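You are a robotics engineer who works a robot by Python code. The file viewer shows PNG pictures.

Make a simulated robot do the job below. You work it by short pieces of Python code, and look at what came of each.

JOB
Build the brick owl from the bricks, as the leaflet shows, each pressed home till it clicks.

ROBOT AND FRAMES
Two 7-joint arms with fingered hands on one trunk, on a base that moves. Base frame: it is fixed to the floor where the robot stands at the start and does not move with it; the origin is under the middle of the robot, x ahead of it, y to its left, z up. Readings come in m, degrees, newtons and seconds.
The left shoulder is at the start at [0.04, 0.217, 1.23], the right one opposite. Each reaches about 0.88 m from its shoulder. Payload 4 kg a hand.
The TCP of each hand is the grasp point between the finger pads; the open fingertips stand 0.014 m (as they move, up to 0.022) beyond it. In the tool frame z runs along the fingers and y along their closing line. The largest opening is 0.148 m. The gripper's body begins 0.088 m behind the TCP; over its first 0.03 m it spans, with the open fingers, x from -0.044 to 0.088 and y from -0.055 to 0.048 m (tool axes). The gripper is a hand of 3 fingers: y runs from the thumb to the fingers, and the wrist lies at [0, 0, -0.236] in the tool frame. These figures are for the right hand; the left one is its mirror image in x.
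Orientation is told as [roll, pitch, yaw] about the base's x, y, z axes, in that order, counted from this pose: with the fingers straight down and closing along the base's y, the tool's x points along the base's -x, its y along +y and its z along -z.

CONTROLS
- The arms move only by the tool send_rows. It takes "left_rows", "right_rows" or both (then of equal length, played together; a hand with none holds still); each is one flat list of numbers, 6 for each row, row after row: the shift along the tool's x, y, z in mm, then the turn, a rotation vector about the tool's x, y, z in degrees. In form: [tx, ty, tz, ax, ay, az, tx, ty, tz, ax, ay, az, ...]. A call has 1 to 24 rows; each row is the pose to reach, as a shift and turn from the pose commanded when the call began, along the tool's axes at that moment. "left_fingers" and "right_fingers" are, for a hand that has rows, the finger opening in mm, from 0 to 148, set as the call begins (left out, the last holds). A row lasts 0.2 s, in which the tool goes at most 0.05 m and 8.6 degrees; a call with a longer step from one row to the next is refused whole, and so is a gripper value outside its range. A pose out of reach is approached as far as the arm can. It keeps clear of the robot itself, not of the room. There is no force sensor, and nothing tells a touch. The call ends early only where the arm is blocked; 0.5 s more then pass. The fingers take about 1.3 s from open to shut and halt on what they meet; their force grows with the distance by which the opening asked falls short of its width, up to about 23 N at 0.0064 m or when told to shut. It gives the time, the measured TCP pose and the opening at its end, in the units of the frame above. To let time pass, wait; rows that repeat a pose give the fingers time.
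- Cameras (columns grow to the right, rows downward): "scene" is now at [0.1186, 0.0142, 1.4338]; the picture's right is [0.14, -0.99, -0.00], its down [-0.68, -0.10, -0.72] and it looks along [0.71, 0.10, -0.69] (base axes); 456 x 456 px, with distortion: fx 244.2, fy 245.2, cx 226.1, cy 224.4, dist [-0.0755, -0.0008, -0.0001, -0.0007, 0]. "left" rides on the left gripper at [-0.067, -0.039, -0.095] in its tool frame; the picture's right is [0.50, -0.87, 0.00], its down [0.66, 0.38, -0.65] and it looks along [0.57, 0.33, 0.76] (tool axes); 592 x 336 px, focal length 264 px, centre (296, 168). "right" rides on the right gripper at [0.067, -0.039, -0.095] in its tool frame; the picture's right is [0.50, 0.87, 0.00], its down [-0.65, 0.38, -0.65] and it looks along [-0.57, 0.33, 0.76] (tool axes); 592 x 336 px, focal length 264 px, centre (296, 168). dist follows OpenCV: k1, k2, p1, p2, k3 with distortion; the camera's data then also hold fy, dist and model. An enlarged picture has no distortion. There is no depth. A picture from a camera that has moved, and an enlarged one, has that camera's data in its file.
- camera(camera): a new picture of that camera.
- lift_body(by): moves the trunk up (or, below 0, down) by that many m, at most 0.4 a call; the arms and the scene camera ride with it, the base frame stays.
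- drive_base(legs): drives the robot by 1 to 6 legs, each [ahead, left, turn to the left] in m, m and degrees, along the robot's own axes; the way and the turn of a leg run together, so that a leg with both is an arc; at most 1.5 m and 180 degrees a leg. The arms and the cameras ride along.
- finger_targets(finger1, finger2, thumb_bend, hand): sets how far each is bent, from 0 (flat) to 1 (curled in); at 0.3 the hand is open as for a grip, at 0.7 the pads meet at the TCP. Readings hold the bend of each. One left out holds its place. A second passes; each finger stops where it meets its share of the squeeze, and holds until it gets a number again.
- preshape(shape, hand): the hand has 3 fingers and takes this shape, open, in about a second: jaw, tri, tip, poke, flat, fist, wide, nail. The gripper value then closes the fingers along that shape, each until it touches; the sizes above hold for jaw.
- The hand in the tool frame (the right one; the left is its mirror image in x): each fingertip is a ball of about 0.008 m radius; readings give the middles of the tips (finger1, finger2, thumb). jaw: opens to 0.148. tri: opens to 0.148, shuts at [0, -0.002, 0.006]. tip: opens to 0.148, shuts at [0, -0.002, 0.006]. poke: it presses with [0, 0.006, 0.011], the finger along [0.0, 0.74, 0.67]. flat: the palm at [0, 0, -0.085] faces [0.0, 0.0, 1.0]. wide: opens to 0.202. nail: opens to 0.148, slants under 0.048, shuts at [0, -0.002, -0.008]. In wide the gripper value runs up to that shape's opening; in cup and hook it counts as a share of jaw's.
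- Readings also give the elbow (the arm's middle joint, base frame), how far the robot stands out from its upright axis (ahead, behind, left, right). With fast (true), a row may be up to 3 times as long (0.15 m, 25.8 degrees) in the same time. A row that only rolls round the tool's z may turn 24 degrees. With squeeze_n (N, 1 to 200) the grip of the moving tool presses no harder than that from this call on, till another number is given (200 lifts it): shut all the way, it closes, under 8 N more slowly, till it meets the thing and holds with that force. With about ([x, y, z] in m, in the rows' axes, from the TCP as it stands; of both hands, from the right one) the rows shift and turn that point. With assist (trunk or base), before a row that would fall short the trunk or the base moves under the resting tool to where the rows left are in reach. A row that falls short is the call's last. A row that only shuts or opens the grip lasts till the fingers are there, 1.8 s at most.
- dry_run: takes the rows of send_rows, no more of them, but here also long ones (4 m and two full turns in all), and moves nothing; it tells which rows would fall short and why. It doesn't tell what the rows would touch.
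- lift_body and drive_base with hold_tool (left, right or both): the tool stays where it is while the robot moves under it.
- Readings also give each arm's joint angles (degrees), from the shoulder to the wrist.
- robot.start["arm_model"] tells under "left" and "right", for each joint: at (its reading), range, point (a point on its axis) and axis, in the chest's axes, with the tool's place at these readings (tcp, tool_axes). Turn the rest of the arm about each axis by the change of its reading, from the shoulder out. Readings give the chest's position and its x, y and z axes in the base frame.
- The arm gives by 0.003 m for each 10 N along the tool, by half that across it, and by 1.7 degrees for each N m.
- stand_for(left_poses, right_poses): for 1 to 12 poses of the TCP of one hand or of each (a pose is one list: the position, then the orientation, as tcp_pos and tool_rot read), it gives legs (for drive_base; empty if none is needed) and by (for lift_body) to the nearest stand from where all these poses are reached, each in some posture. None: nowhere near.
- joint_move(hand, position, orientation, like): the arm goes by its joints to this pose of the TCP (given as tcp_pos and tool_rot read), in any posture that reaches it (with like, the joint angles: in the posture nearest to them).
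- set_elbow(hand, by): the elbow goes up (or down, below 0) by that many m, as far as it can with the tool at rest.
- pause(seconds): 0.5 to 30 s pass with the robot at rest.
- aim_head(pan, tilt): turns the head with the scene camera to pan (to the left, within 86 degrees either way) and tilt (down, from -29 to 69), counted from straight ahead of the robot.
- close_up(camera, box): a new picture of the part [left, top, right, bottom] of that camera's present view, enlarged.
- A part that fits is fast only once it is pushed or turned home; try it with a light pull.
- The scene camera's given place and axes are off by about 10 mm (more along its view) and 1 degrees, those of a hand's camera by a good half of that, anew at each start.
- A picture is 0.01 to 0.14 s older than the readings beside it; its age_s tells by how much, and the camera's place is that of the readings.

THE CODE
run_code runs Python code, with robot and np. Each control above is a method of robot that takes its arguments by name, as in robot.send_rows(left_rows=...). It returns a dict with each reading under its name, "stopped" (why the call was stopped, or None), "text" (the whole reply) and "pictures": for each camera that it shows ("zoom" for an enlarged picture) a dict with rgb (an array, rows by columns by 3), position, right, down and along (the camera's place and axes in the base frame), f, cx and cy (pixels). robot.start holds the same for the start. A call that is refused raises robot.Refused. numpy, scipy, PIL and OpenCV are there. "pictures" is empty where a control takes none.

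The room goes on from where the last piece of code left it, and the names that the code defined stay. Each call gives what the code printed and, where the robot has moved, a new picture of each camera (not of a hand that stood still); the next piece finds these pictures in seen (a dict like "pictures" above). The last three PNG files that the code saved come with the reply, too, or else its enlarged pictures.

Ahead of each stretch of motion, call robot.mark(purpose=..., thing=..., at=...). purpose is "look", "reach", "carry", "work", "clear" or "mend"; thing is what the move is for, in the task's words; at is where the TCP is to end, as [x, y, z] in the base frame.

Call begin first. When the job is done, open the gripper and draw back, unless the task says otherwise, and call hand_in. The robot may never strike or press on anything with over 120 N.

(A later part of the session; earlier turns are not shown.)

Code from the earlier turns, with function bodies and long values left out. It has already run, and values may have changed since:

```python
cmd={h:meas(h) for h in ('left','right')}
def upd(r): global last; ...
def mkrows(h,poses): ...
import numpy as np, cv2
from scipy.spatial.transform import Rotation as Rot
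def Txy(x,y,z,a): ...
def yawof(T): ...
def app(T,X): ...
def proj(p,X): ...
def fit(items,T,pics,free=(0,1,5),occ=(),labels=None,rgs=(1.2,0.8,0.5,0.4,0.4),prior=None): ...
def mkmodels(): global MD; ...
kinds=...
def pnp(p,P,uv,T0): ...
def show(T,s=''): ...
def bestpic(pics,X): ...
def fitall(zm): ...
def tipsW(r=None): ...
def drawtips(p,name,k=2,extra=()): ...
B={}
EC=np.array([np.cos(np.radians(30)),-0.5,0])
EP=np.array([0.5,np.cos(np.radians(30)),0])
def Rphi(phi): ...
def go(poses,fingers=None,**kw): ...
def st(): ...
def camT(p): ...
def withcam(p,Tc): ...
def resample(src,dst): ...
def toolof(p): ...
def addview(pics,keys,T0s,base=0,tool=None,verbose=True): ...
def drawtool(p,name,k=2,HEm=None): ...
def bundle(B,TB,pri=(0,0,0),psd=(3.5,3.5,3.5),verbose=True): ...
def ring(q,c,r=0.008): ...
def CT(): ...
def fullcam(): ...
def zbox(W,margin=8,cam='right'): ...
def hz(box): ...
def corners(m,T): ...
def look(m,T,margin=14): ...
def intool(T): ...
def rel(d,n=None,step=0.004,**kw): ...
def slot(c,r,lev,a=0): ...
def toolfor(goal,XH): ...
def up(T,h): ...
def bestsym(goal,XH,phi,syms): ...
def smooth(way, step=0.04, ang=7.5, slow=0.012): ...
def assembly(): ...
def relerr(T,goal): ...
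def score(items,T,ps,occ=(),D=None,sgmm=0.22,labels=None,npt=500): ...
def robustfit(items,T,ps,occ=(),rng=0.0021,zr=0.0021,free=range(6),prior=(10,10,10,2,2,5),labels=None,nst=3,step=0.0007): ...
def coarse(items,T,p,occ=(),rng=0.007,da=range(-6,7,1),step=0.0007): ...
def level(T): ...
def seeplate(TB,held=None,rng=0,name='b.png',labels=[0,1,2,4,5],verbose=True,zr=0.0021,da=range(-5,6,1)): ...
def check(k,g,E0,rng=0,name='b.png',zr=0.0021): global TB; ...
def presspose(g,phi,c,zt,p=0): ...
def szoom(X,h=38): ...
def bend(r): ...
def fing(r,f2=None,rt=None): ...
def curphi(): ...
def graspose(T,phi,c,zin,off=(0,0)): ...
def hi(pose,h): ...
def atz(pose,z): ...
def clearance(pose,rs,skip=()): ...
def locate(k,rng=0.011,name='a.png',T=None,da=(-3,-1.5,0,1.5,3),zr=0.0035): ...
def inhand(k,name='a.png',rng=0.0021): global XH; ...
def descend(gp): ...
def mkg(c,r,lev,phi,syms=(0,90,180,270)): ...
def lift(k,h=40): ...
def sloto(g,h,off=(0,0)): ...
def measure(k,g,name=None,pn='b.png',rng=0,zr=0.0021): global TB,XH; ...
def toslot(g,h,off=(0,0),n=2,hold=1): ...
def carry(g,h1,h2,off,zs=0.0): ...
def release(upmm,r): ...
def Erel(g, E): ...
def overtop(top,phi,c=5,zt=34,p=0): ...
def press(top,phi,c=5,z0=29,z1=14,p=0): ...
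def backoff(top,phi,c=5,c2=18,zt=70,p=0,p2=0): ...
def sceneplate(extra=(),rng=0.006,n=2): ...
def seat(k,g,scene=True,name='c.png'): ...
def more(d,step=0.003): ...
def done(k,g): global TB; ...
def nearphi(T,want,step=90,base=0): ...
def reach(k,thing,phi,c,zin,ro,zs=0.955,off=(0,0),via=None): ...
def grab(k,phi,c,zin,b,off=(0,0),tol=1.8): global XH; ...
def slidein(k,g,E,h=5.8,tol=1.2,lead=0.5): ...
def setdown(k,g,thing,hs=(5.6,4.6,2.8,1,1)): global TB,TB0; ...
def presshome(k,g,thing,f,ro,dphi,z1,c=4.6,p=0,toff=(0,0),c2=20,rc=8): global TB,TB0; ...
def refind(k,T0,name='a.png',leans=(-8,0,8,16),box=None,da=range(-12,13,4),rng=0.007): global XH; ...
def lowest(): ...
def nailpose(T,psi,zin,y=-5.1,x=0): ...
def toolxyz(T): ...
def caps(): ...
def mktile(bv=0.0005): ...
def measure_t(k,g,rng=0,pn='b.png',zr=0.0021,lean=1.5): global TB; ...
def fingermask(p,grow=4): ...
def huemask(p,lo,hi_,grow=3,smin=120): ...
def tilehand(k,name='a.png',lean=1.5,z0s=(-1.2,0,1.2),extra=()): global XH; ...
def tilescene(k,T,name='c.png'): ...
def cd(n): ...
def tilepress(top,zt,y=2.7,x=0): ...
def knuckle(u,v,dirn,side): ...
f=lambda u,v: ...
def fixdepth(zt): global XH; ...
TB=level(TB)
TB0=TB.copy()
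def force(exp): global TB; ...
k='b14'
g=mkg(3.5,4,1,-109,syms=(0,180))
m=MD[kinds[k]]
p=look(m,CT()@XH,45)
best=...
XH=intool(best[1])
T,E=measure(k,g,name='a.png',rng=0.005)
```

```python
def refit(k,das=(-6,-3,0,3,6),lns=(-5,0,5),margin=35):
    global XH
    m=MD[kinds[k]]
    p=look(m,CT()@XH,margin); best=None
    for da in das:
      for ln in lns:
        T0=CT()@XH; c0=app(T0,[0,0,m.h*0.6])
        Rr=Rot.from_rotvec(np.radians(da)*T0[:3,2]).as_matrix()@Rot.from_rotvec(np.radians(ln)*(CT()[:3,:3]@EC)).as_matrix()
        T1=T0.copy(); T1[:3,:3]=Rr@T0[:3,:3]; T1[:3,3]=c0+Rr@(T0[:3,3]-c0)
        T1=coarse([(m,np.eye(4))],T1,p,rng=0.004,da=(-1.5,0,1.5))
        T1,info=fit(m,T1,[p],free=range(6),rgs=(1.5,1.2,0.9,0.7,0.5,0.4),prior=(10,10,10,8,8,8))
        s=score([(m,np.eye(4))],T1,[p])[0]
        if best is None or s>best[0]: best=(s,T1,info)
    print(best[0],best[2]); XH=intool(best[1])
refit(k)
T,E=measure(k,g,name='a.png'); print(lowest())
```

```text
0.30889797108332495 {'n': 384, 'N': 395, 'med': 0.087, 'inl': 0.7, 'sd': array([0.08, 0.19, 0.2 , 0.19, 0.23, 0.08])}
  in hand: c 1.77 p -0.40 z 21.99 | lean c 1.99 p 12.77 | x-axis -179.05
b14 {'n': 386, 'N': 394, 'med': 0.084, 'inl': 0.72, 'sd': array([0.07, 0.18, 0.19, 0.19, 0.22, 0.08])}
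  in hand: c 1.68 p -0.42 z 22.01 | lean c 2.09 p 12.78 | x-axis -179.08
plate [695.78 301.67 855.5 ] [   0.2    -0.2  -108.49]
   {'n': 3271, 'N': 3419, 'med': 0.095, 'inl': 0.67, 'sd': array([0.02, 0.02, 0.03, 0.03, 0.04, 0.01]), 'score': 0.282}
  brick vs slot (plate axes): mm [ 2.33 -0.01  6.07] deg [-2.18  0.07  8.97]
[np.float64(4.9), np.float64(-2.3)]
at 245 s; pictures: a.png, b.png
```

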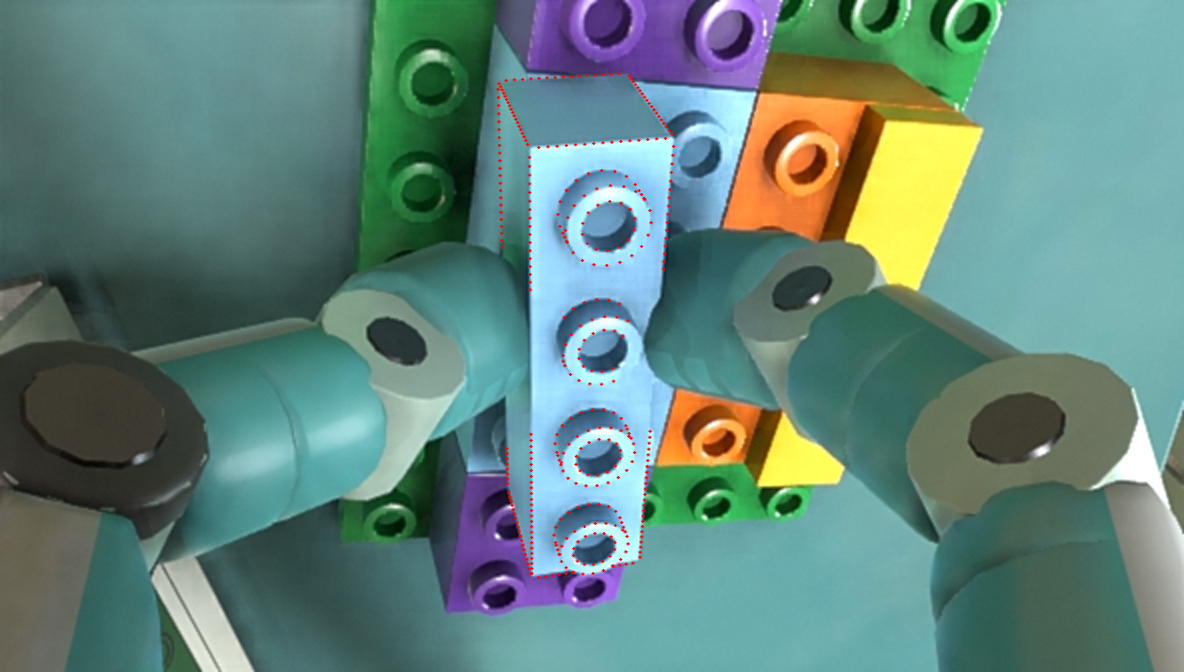

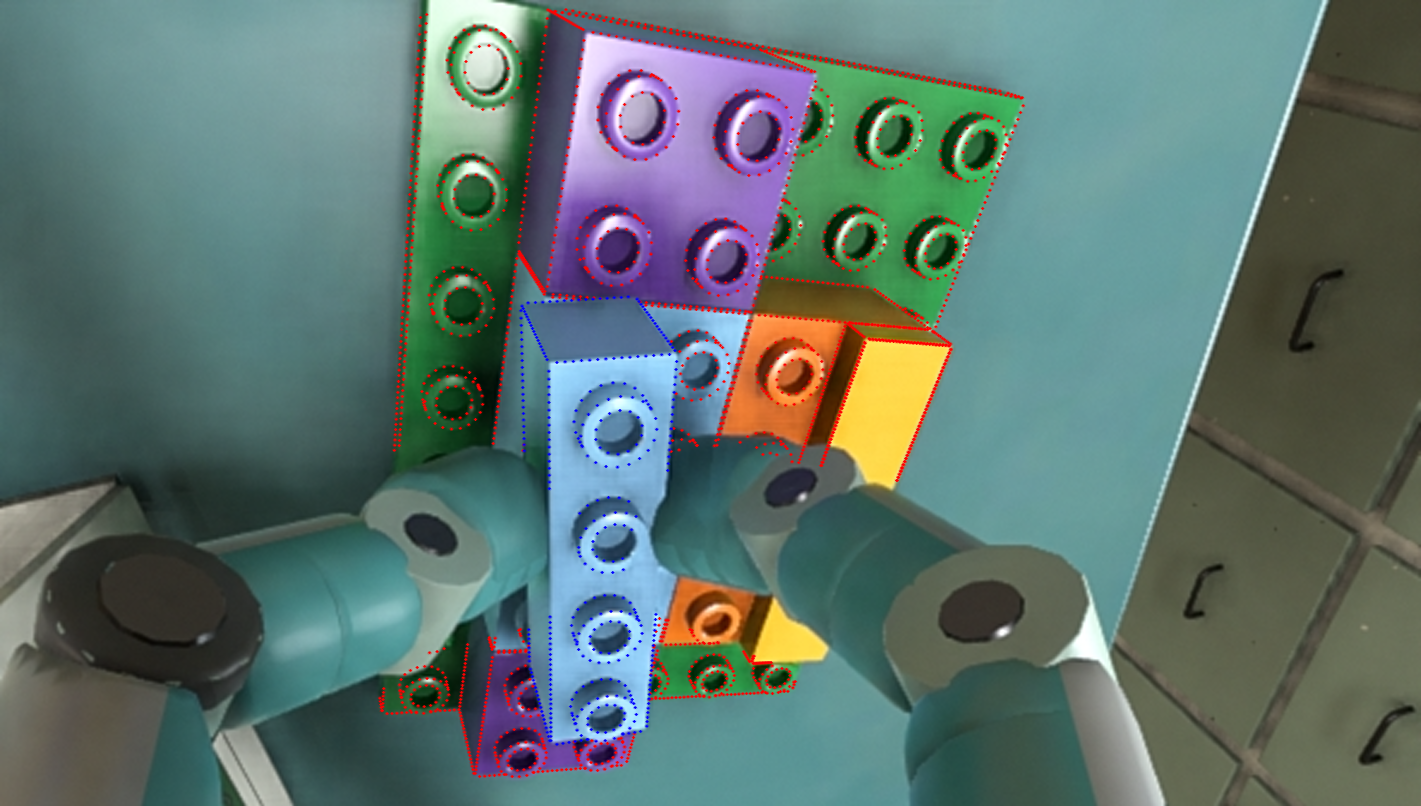

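```python
toslot(g,5.8,(-0.3,0),n=3,hold=2); st()
refit(k,das=(-3,0,3),lns=(0,))
T,E=measure(k,g,name=None,rng=0.005)
```

```text
tcp [722.9 294.4 908.2] err [-0.7 -1.2  0.3] roterr [ 0.07 -0.08  0.11] rot [9.9, 8.2, 43.5] w 0.0117 bend [0.64, 0.05, 0.67]
 tips r [ 17.6 110.   11.8] z [  6.7 -11.4   5.6] q [82.0, 12.9, -91.1, 63.9, -114.4, 101.4, 95.8] t 246.7
0.31073466804633193 {'n': 387, 'N': 396, 'med': 0.081, 'inl': 0.73, 'sd': array([0.07, 0.17, 0.18, 0.19, 0.22, 0.08])}
  in hand: c 1.42 p -0.37 z 22.32 | lean c 2.28 p 12.89 | x-axis -179.19
b14 {'n': 390, 'N': 399, 'med': 0.08, 'inl': 0.77, 'sd': array([0.07, 0.18, 0.19, 0.19, 0.2 , 0.08])}
  in hand: c 1.91 p -0.66 z 21.83 | lean c 1.79 p 13.57 | x-axis -179.28
plate [695.66 302.33 856.  ] [   0.08   -0.14 -108.77]
   {'n': 3342, 'N': 3528, 'med': 0.085, 'inl': 0.69, 'sd': array([0.02, 0.03, 0.03, 0.04, 0.04, 0.02]), 'score': 0.286}
  brick vs slot (plate axes): mm [0.39 0.57 5.48] deg [ 0.94 -0.33  0.55]
at 247 s; pictures: scene, right, b.png
```

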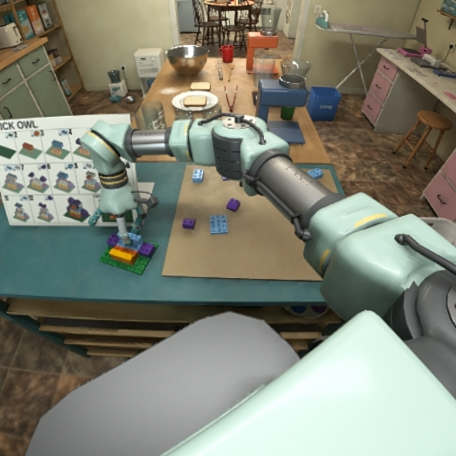

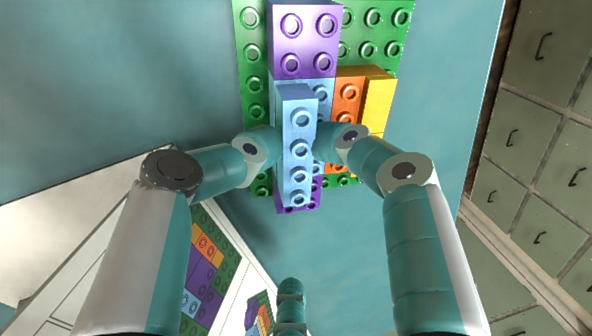

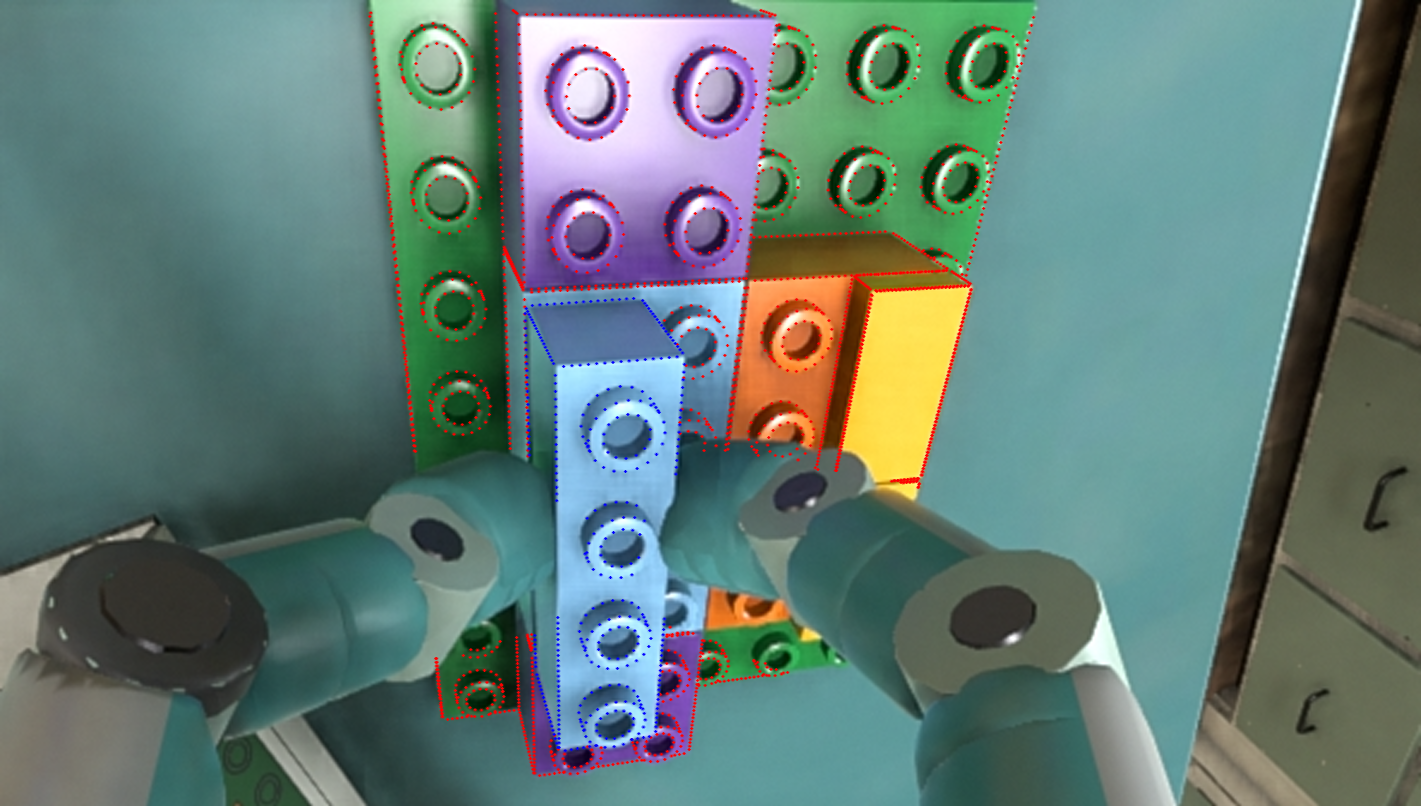

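```python
E=fixdepth(22.05)
E,f=setdown(k,g,'blue 1x4 brick',hs=(5.0,4.0,2.8,1.6,1.6,1.6))
```

```text
fixed depth: mm [0.24 0.52 5.25] deg [ 0.94 -0.33  0.55]
tcp [723.1 294.1 907.8] err [-0.4 -1.6  3.6] roterr [-0.04 -0.25 -0.06] rot [10.7, 8.3, 42.9] w 0.0116 bend [0.64, 0.05, 0.67]
 tips r [ 17.6 110.   11.8] z [  6.7 -11.4   5.6] q [81.5, 13.0, -90.8, 63.5, -114.0, 101.0, 95.7] t 248.0
b14 {'n': 393, 'N': 399, 'med': 0.081, 'inl': 0.78, 'sd': array([0.06, 0.16, 0.17, 0.18, 0.19, 0.07])}
  in hand: c 1.35 p -0.20 z 21.76 | lean c 2.43 p 12.99 | x-axis -179.35
plate [695.27 302.87 854.66] [  -0.22    0.02 -108.85]
   {'n': 3367, 'N': 3551, 'med': 0.082, 'inl': 0.7, 'sd': array([0.02, 0.03, 0.03, 0.04, 0.04, 0.02]), 'score': 0.286}
  brick vs slot (plate axes): mm [-0.14  0.01  3.45] deg [-0.31  0.46  0.  ]
force ~ 4.5
at 248 s; pictures: scene, b.png
```

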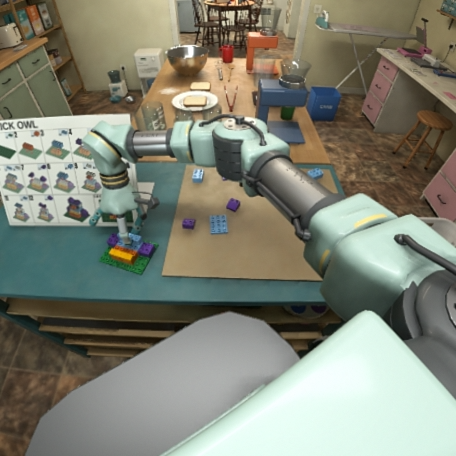

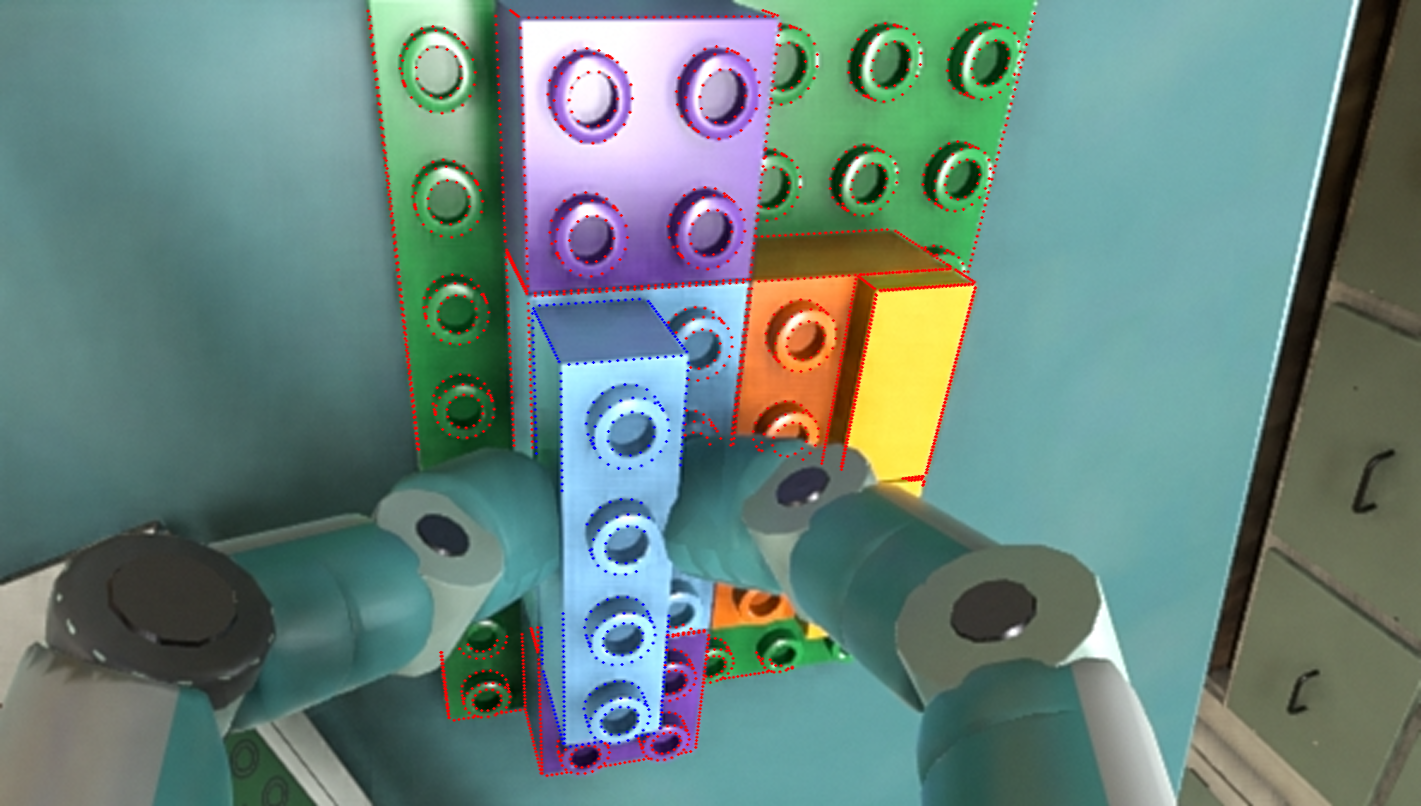

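```python
release(1.0,27); st()
TB=level(TB0)
E=check(k,g,Txy(0,0,0.0035,0),rng=0.006,name='a.png')
```

```text
tcp [722.3 295.  906.4] err [-1.2 -0.7  1.2] roterr [-0.18 -0.24  0.15] rot [10.6, 8.4, 43.1] w 0.0343 bend [0.59, 0.05, 0.59]
 tips r [ 27.5 110.   29.3] z [  5.8 -11.4   6.4] q [81.5, 12.9, -90.8, 63.4, -114.0, 101.0, 95.8] t 249.8
plate [695.95 301.12 856.17] [  -0.16    0.06 -109.38]
   {'n': 3455, 'N': 3579, 'med': 0.083, 'inl': 0.71, 'sd': array([0.01, 0.02, 0.03, 0.03, 0.03, 0.01]), 'score': 0.287}
b14 {'n': 481, 'N': 490, 'med': 0.071, 'inl': 0.81, 'sd': array([0.05, 0.16, 0.17, 0.17, 0.15, 0.07]), 'score': 0.302}
  brick vs slot: mm [0.33 0.06 3.18] deg [ 0.43 -0.6  -0.03]
at 250 s; pictures: scene, right, a.png
```

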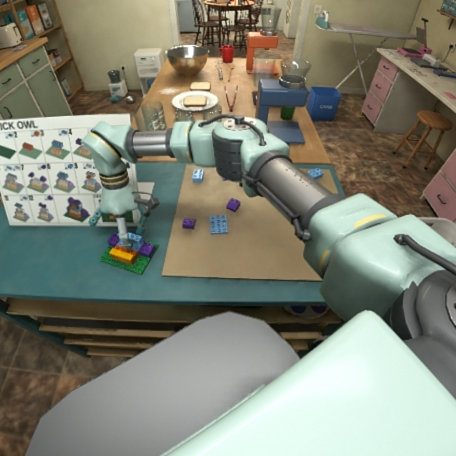

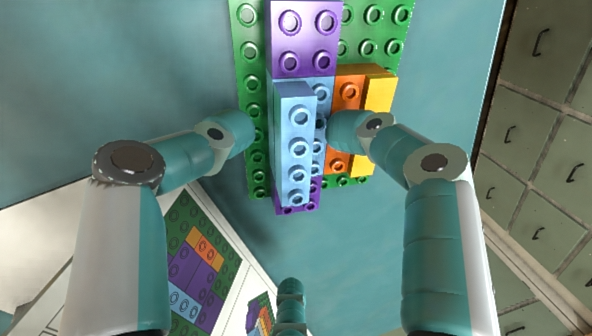

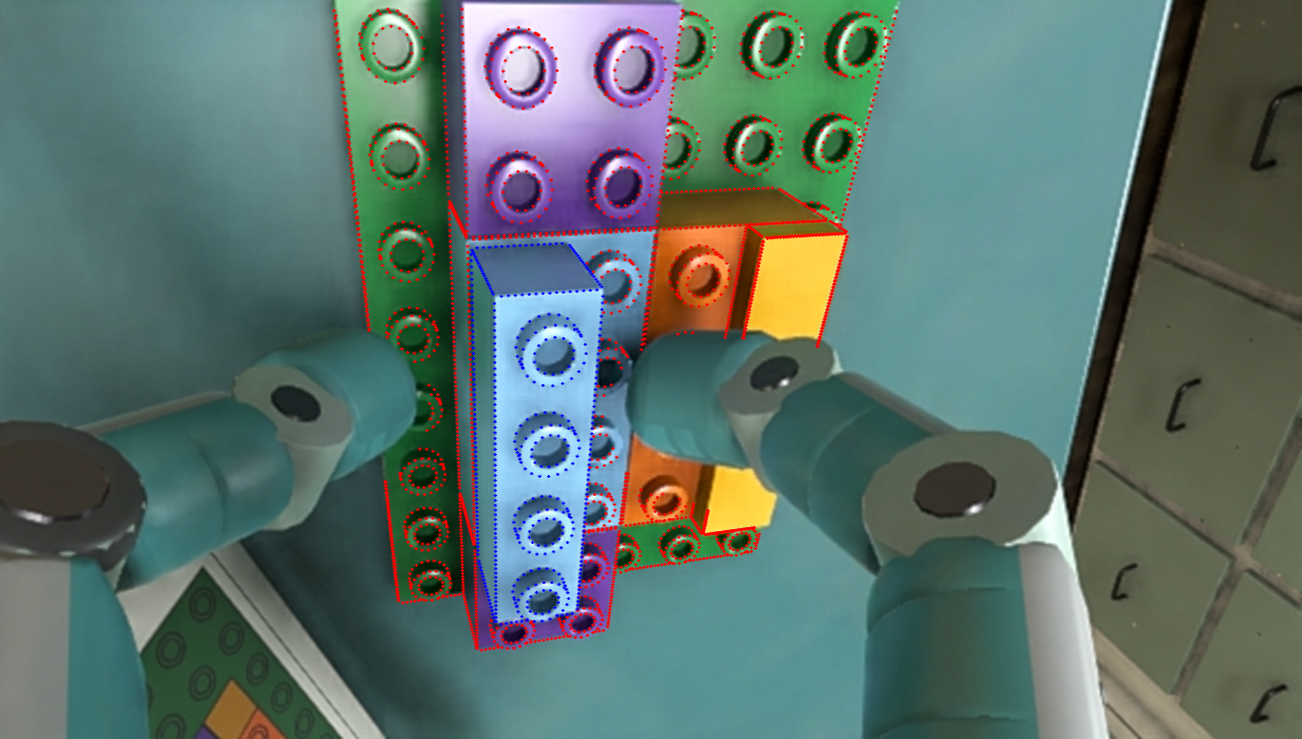

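```python
def topof(k,g,toff=(0,0)):
    return app(slot(*g[:3],0),[toff[0]*1e-3,toff[1]*1e-3,MD[kinds[k]].h])
def above(k,g,thing,dphi,c=4.6,toff=(0,0),zt=34):
    global TB,TB0
    TB=level(TB)
    robot.mark(purpose='work',thing=thing,at=[float(v) for v in presspose(topof(k,g,toff),yawof(TB)+dphi,c,21)[0]])
    overtop(topof(k,g,toff),yawof(TB)+dphi,c=c,zt=zt)
    E=check(k,g,Txy(0,0,0.0033,0),rng=0.006,name='a.png')
    TB=level(TB); TB0=TB.copy()
    return E
def push(k,g,dphi,z1,c=4.6,toff=(0,0),rc=8,z0=29,zc=21):
    if rc is not None: fing(rc)
    press(topof(k,g,toff),yawof(TB)+dphi,c=c,z0=z0,z1=z1); st()
    return force(zc-z1)
def leave(k,g,thing,dphi,c=4.6,toff=(0,0),c2=20,zt=70):
    top=topof(k,g,toff); phi=yawof(TB)+dphi
    robot.mark(purpose='clear',thing=thing,at=[float(v) for v in presspose(top,phi,c2,zt)[0]])
    backoff(top,phi,c=c,c2=c2,zt=zt)
    check(k,g,np.eye(4),rng=0.007)
    return seat(k,g)
E=above(k,g,'blue 1x4 brick',90)
assert np.abs(E[:2,3]).max()<0.0008 and E[2,3]<0.0045
push(k,g,90,11,zc=22)
print(leave(k,g,'blue 1x4 brick',90))
```

```text
plate [696.58 301.87 855.94] [  -0.06    0.15 -109.46]
   {'n': 3012, 'N': 3092, 'med': 0.086, 'inl': 0.73, 'sd': array([0.03, 0.03, 0.04, 0.07, 0.05, 0.03]), 'score': 0.296}
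b14 {'n': 248, 'N': 272, 'med': 0.064, 'inl': 0.69, 'sd': array([0.17, 0.18, 0.4 , 0.39, 0.3 , 0.24]), 'score': 0.224}
  brick vs slot: mm [-0.88 -1.66  7.07] deg [0.77 1.93 1.12]
Traceback (most recent call last):
  File "code135", line 22, in <module>
    assert np.abs(E[:2,3]).max()<0.0008 and E[2,3]<0.0045
           ^^^^^^^^^^^^^^^^^^^^^^^^^^^^^^^^^^^^^^^^^^^^^^
AssertionError
at 253 s; pictures: scene, right, a.png
```

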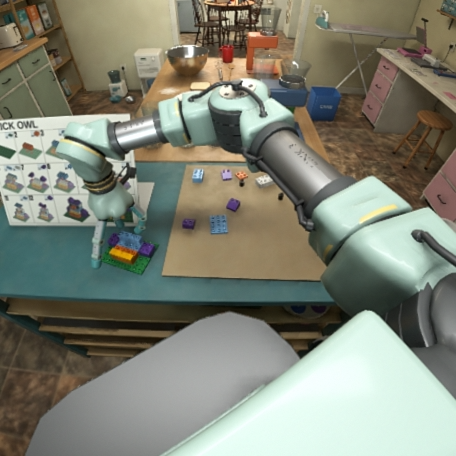

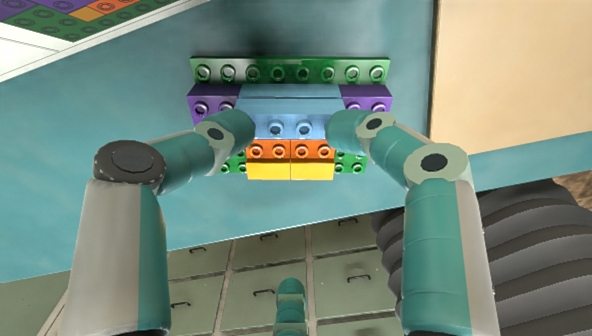

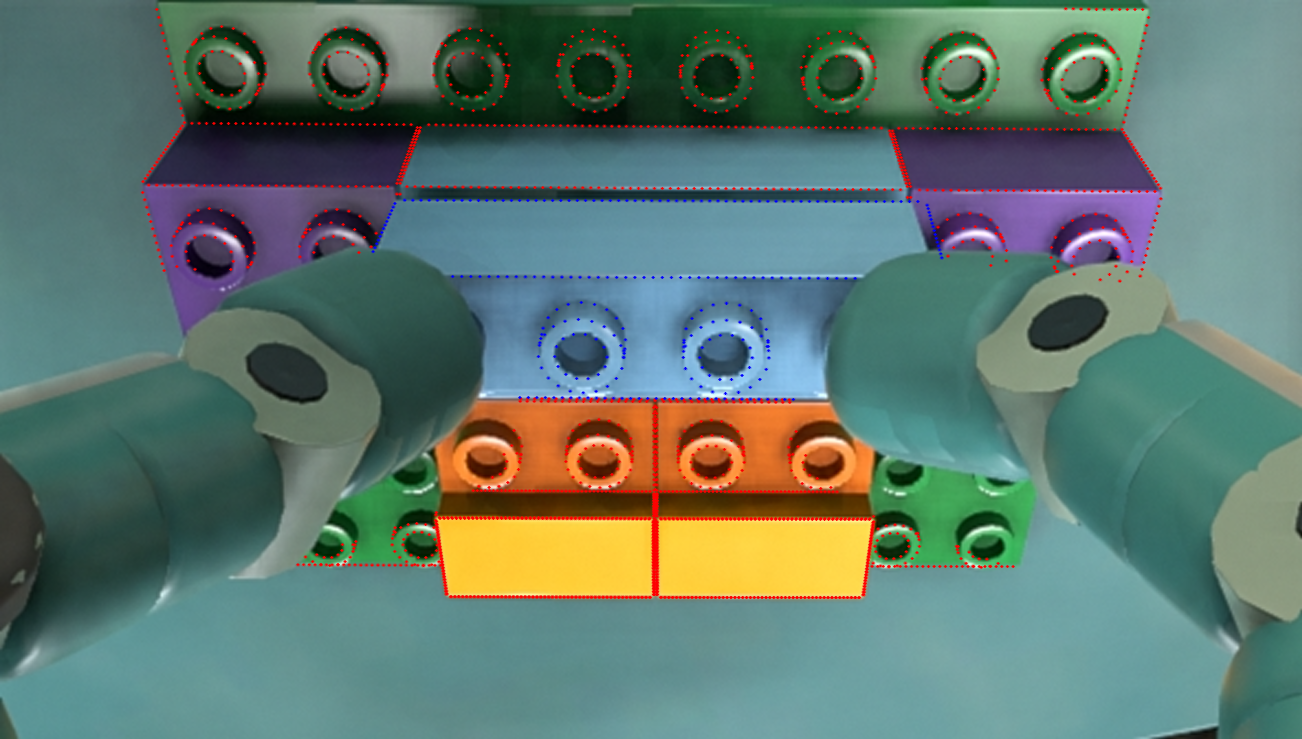

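```python
def recheck(k,g,z0=3.2):
    m=MD[kinds[k]]; T=up(slot(*g),z0)
    occ=[(mm,TB@To) for mm,To in assembly()[1:]]
    p=look(m,T,14)
    T,info=fit(m,T,[p],free=range(5) if kinds[k]=='round' else range(6),occ=occ,rgs=(0.8,0.6,0.5,0.4),prior=(2,2,2,3,3,3))
    print(info); return relerr(T,slot(*g))
E=recheck(k,g)
assert np.abs(E[:2,3]).max()<0.0008 and E[2,3]<0.0045
push(k,g,90,11,zc=22)
print(leave(k,g,'blue 1x4 brick',90))
```

```text
{'n': 260, 'N': 273, 'med': 0.041, 'inl': 0.81, 'sd': array([0.11, 0.08, 0.25, 0.24, 0.21, 0.16])}
  brick vs slot: mm [-0.04  0.12  3.15] deg [ 0.11 -0.37  0.05]
tcp [715.4 293.1 924.2] err [ 0.5 -2.3 13.1] roterr [ 0.24 -0.59 -0.24] rot [-0.6, 0.2, 130.3] w 0.0 bend [0.7, 0.05, 0.71]
 tips r [  6.4 110.    7.4] z [  5.4 -11.4   6.1] q [90.0, 12.6, -102.8, 77.4, -115.2, 92.3, 26.6] t 256.2
plate [695.58 302.16 844.52] [  -0.5    -0.31 -109.23]
   {'n': 1755, 'N': 1774, 'med': 0.081, 'inl': 0.77, 'sd': array([0.03, 0.03, 0.04, 0.08, 0.06, 0.04]), 'score': 0.269}
  in hand: c 3.78 p -0.17 z 41.82 | lean c 0.50 p -0.31 | x-axis -90.23
force 38.0
plate [696.74 302.17 855.75] [  -0.2    -0.03 -109.36]
   {'n': 3751, 'N': 3822, 'med': 0.089, 'inl': 0.75, 'sd': array([0.02, 0.02, 0.05, 0.05, 0.06, 0.02]), 'score': 0.292}
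b14 {'n': 449, 'N': 461, 'med': 0.069, 'inl': 0.79, 'sd': array([0.08, 0.08, 0.2 , 0.26, 0.2 , 0.12]), 'score': 0.201}
  brick vs slot: mm [-0.11 -0.05 -0.39] deg [-0.63  0.2   0.1 ]
scene plate 0.116 0.59 [-0.0052  0.0018  0.0179]
  seat hand z -0.38 corners [-0.38 -0.51 -0.25 -0.38] n 449 med 0.066
  seat scene z -0.19 corners [-0.17 -0.2  -0.18 -0.21] n 813 med 0.134
  seat both z -0.15 corners [-0.15 -0.21 -0.09 -0.15] n 1263 med 0.106
(np.float64(-0.14967535449017522), array([-0.1493, -0.2051, -0.0943, -0.15  ]))
at 258 s; pictures: scene, right, b.png, c.png
```

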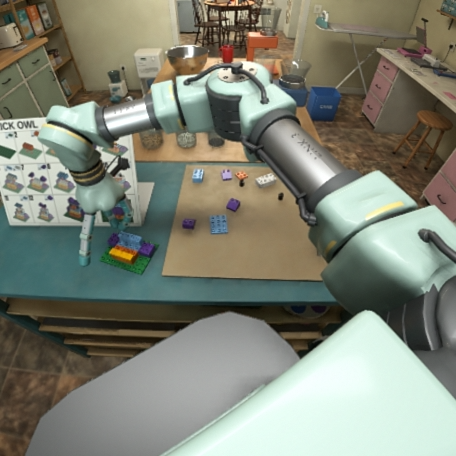

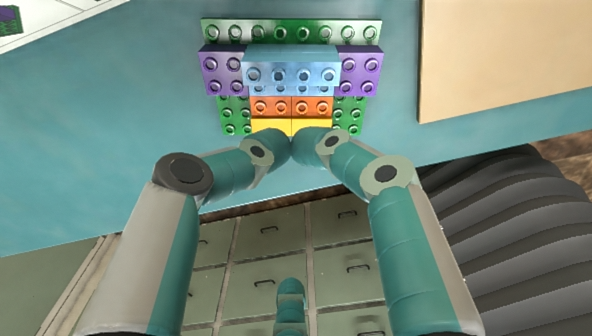

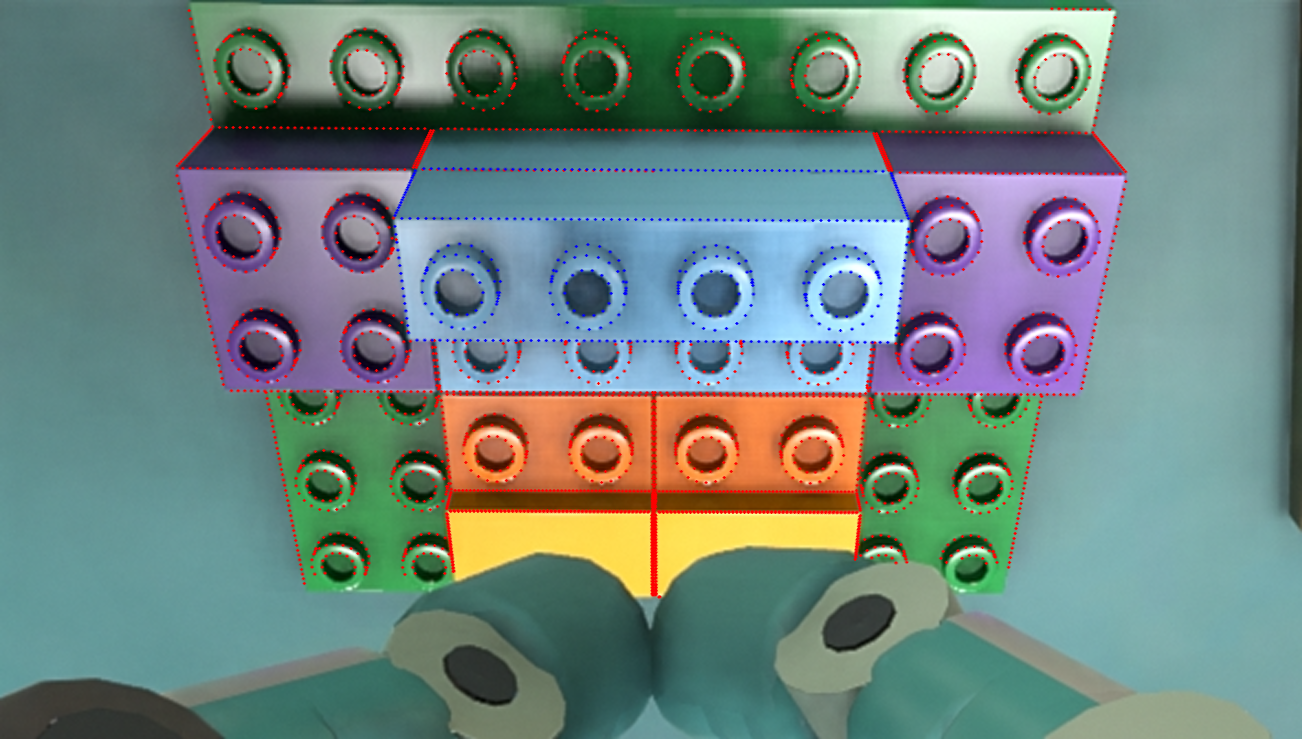

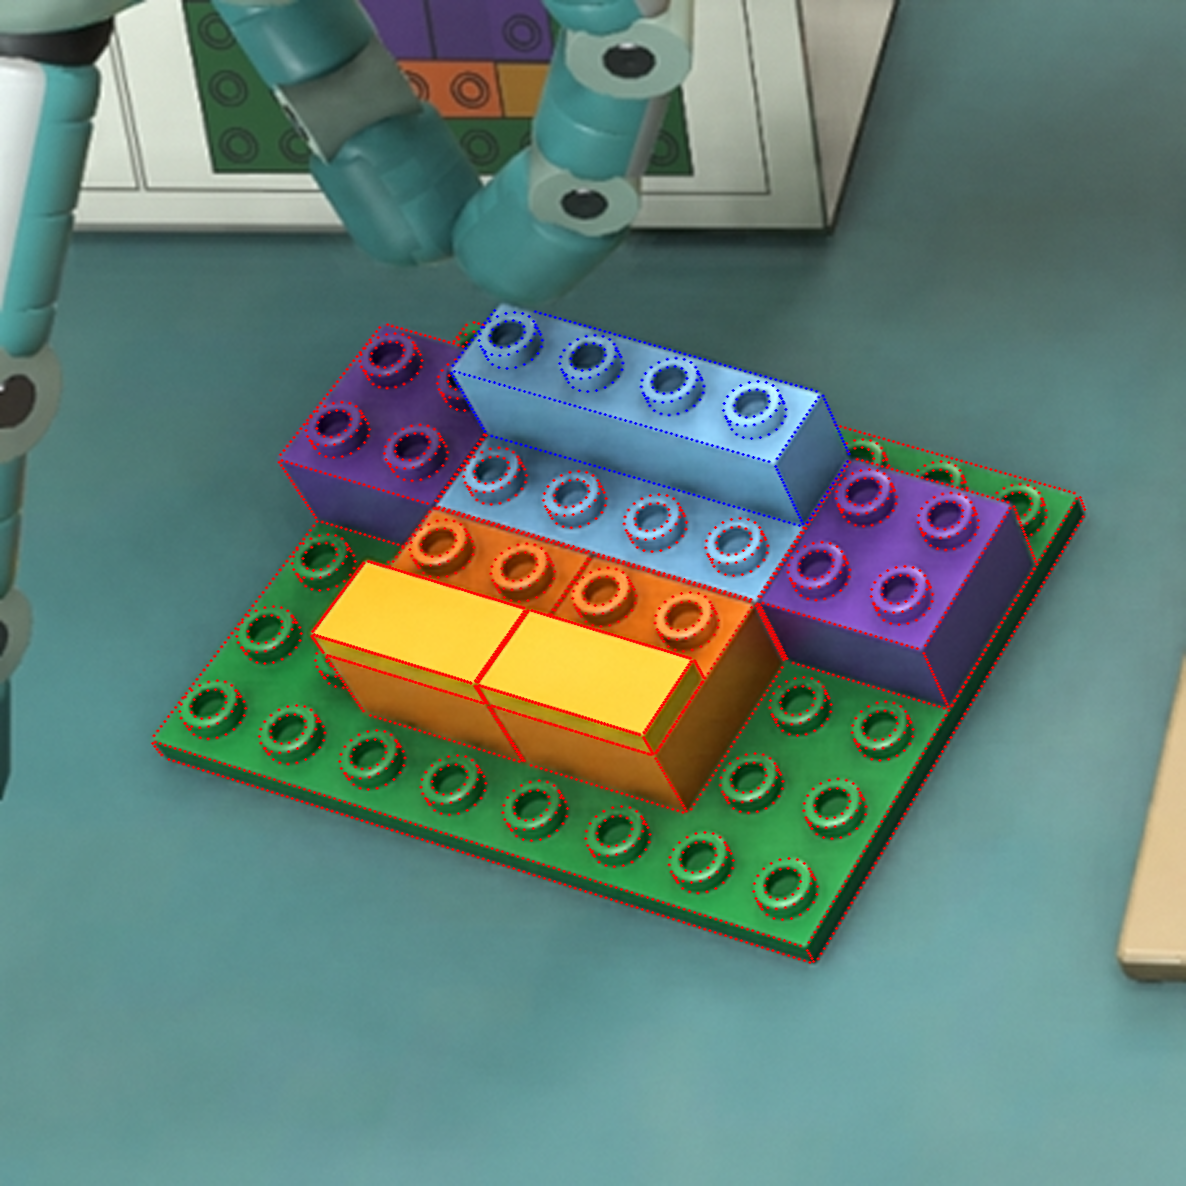

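```python
done(k,g)
k='w24b'
phi=nearphi(B[k],-15,180,90); print(phi)
gp=graspose(B[k],phi,22.4,22.8)
ps=smooth([cmd['right'],atz(gp,0.965),hi(gp,40)]); print(len(ps))
print(robot.dry_run(right_rows=mkrows('right',ps+[gp]))['text'][:300])
info=reach(k,'white 2x4 brick',phi,22.4,22.8,53,zs=0.965)
```

```text
-8.199118039844734
17
every row is in reach
right fingertips at the last pose, as now bent (base frame): [[0.664, -0.239, 0.883], [0.552, -0.215, 0.9], [0.665, -0.224, 0.883]]
phi -8.2 [(224.2, 'slopeB'), (306.2, 'b34'), (169.2, 'blk2')]
tcp [ 661.  -230.4  930.5] err [ 0.1 -1.3  2.8] roterr [ 0.14  0.02 -0.  ] rot [-0.1, -0.1, 141.8] w 0.0751 bend [0.45, 0.05, 0.41]
 tips r [ 54.1 110.   50.2] z [  7.  -11.4   4.3] q [104.5, 103.2, -115.9, 132.7, -131.4, 100.5, -22.2] t 263.8
w24b [ 682.53 -228.93  863.46] [ 0.    0.   81.61]
   {'n': 666, 'N': 696, 'med': 0.064, 'inl': 0.83, 'sd': array([0.04, 0.02, 0.11, 0.06]), 'score': 0.265}
  in hand: c 21.39 p -3.24 z 64.26 | lean c 0.00 p 0.00 | x-axis -89.81
at 264 s; pictures: scene, right, a.png
```

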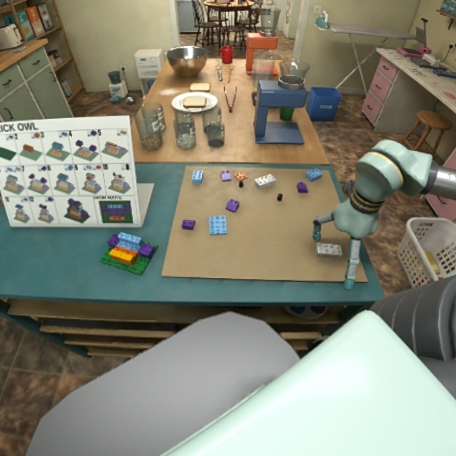

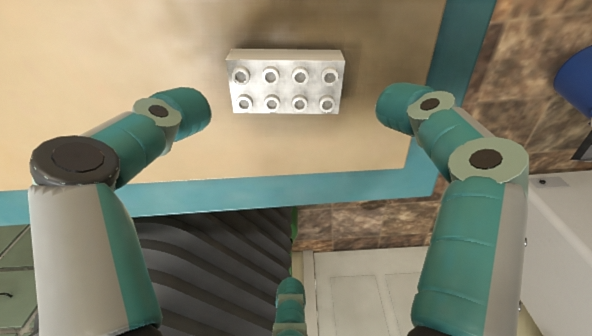

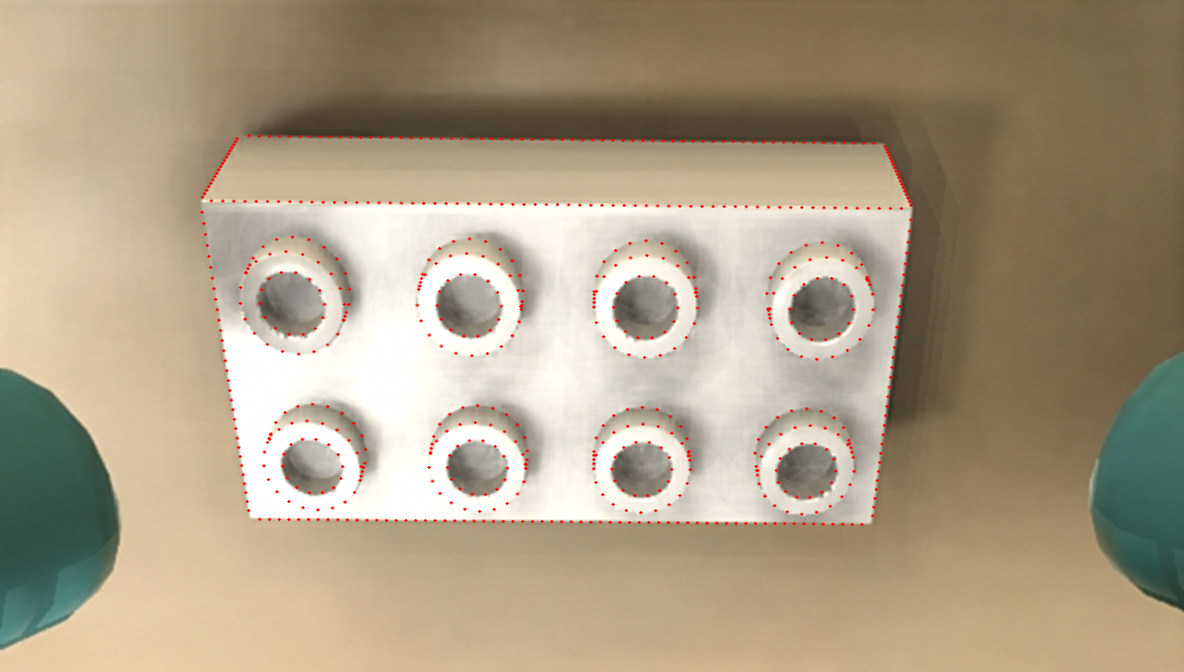

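```python
phi=nearphi(B[k],-15,180,90)
T,info=grab(k,phi,22.4,22.8,0.545)
print(lowest())
```

```text
tcp [ 659.1 -226.3  887.3] err [-1.3 -0.6  1. ] roterr [0.06 0.08 0.19] rot [0.0, -0.1, 141.8] w 0.0751 bend [0.45, 0.05, 0.41]
 tips r [ 54.1 110.   50.2] z [  7.  -11.4   4.3] q [101.7, 100.4, -123.6, 130.8, -132.6, 89.0, -14.9] t 265.2
w24b [ 682.64 -230.09  864.2 ] [ 0.    0.   81.39]
   {'n': 681, 'N': 695, 'med': 0.073, 'inl': 0.8, 'sd': array([0.04, 0.02, 0.07, 0.07]), 'score': 0.229}
  in hand: c 22.68 p 1.12 z 22.06 | lean c 0.00 p 0.00 | x-axis -89.78
tcp [ 658.9 -226.2  887.8] err [-1.5 -0.5  1.5] roterr [0.   0.   0.19] rot [0.0, 0.0, 141.8] w 0.059 bend [0.47, 0.05, 0.56]
 tips r [ 50.9 110.   30.1] z [  7.  -11.4   3.8] q [101.7, 100.4, -123.6, 130.9, -132.7, 89.1, -14.8] t 266.3
w24b {'n': 346, 'N': 579, 'med': 0.118, 'inl': 0.36, 'sd': array([0.15, 0.1 , 0.19, 0.32, 0.23, 0.19])}
  in hand: c 17.65 p -4.55 z 23.03 | lean c 0.05 p 4.11 | x-axis -83.10
[np.float64(8.2), np.float64(3.3)]
at 266 s; pictures: scene, right, b.png
```

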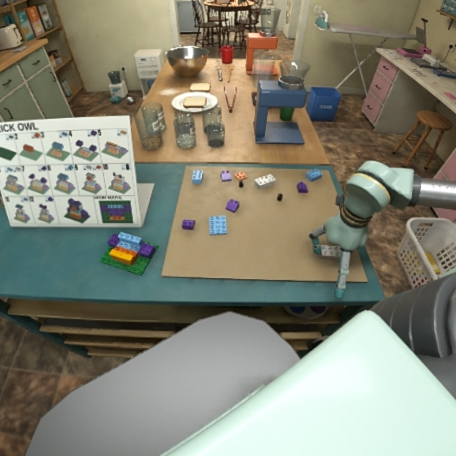

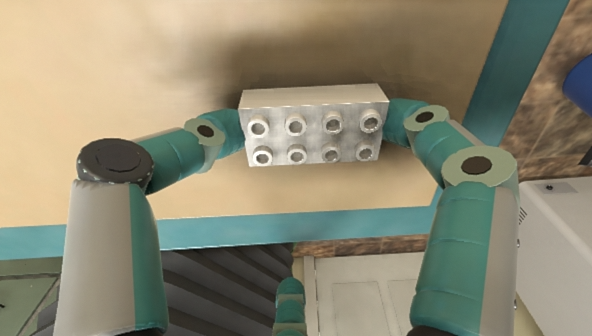

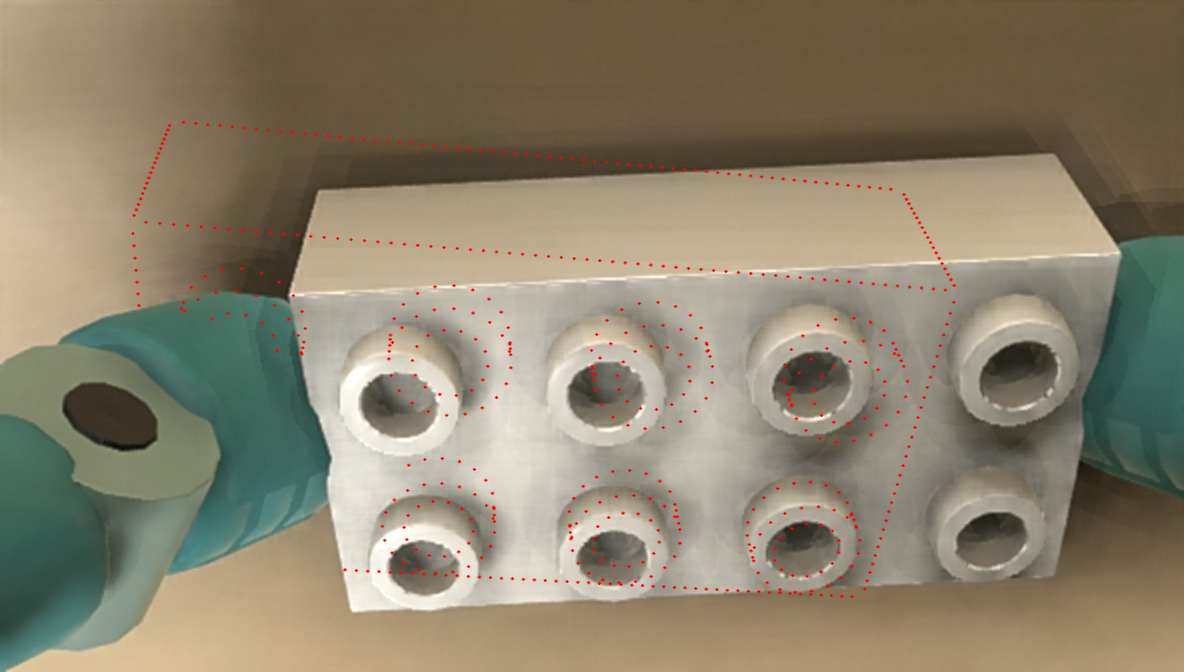

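```python
def seed(c,p,z,xa,lc=0,lp=0):
    global XH
    G=np.c_[EC,EP,[0,0,1]]
    upv=np.array([np.radians(lc),np.radians(lp),-1.]); upv/=np.linalg.norm(upv)
    ax=np.array([np.cos(np.radians(xa)),np.sin(np.radians(xa)),0]); ax-=upv*(ax@upv); ax/=np.linalg.norm(ax)
    X=np.eye(4); X[:3,:3]=G@np.c_[ax,np.cross(upv,ax),upv]; X[:3,3]=G@np.array([c,p,z])*1e-3
    u,_,vt=np.linalg.svd(X[:3,:3]); X[:3,:3]=u@vt
    XH=X
seed(17.5,8.5,22.5,-94)
refit(k,das=(-3,0,3),lns=(-4,0,4))
T,info=inhand(k); print(lowest())
```

```text
0.25246208567769973 {'n': 623, 'N': 651, 'med': 0.083, 'inl': 0.74, 'sd': array([0.06, 0.05, 0.09, 0.17, 0.13, 0.1 ])}
  in hand: c 17.09 p 9.89 z 21.53 | lean c -0.29 p 1.59 | x-axis -92.67
w24b {'n': 630, 'N': 651, 'med': 0.071, 'inl': 0.81, 'sd': array([0.06, 0.05, 0.09, 0.17, 0.12, 0.1 ])}
  in hand: c 17.09 p 9.90 z 21.54 | lean c -0.31 p 1.67 | x-axis -92.66
[np.float64(3.9), np.float64(2.5)]
at 266 s; pictures: a.png
```

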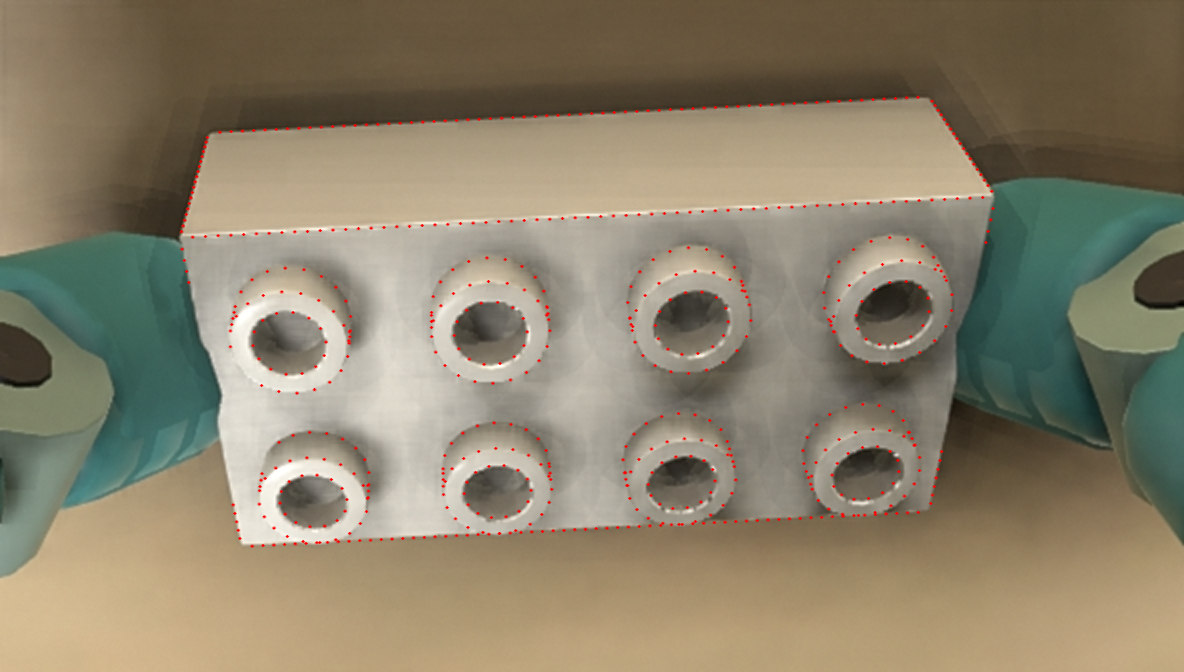

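```python
g=mkg(3.5,2.5,1,-19,syms=(0,180)); print(g)
robot.mark(purpose='carry',thing='white 2x4 brick',at=[float(v) for v in toolfor(slot(*g),XH)[0]])
T,info=lift(k)
if info['inl']<0.55: refit(k)
print(lowest())
assert abs(np.degrees(np.arccos(-XH[2,2])))<12
carry(g,42,14,(0,-5.5),zs=0.95); st()
T,E=measure(k,g,rng=0.008,name='a.png')
```

```text
(3.5, 2.5, 1, 180)
tcp [ 659.9 -227.5  926.7] err [-0.5 -1.8  0.4] roterr [0.14 0.02 0.19] rot [-0.1, -0.1, 141.8] w 0.059 bend [0.47, 0.05, 0.56]
 tips r [ 50.9 110.   30.1] z [  7.  -11.4   3.8] q [102.0, 102.5, -114.7, 133.1, -131.0, 98.7, -20.3] t 267.7
w24b {'n': 630, 'N': 649, 'med': 0.073, 'inl': 0.8, 'sd': array([0.06, 0.05, 0.09, 0.17, 0.12, 0.1 ])}
  in hand: c 17.11 p 9.83 z 21.74 | lean c -0.06 p 1.76 | x-axis -92.76
[np.float64(4.2), np.float64(2.6)]
tcp [679.6 318.5 917.8] err [-0.1 -1.6  1.6] roterr [ 0.04 -0.17 -0.09] rot [1.4, 0.9, 127.8] w 0.059 bend [0.47, 0.05, 0.56]
 tips r [ 50.9 110.   30.1] z [  7.  -11.4   3.8] q [89.3, 7.4, -102.8, 76.1, -115.2, 94.0, 32.3] t 272.5
w24b {'n': 629, 'N': 647, 'med': 0.067, 'inl': 0.81, 'sd': array([0.06, 0.05, 0.09, 0.16, 0.13, 0.1 ])}
  in hand: c 17.53 p 9.78 z 21.60 | lean c -0.16 p 1.91 | x-axis -92.74
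plate [696.5  302.06 855.26] [  -0.11   -0.09 -109.24]
   {'n': 1602, 'N': 1682, 'med': 0.068, 'inl': 0.76, 'sd': array([0.02, 0.02, 0.05, 0.05, 0.04, 0.02]), 'score': 0.245}
  brick vs slot (plate axes): mm [-0.17 -4.97 14.62] deg [ 0.22  0.23 -0.14]
at 273 s; pictures: scene, right, a.png, b.png
```

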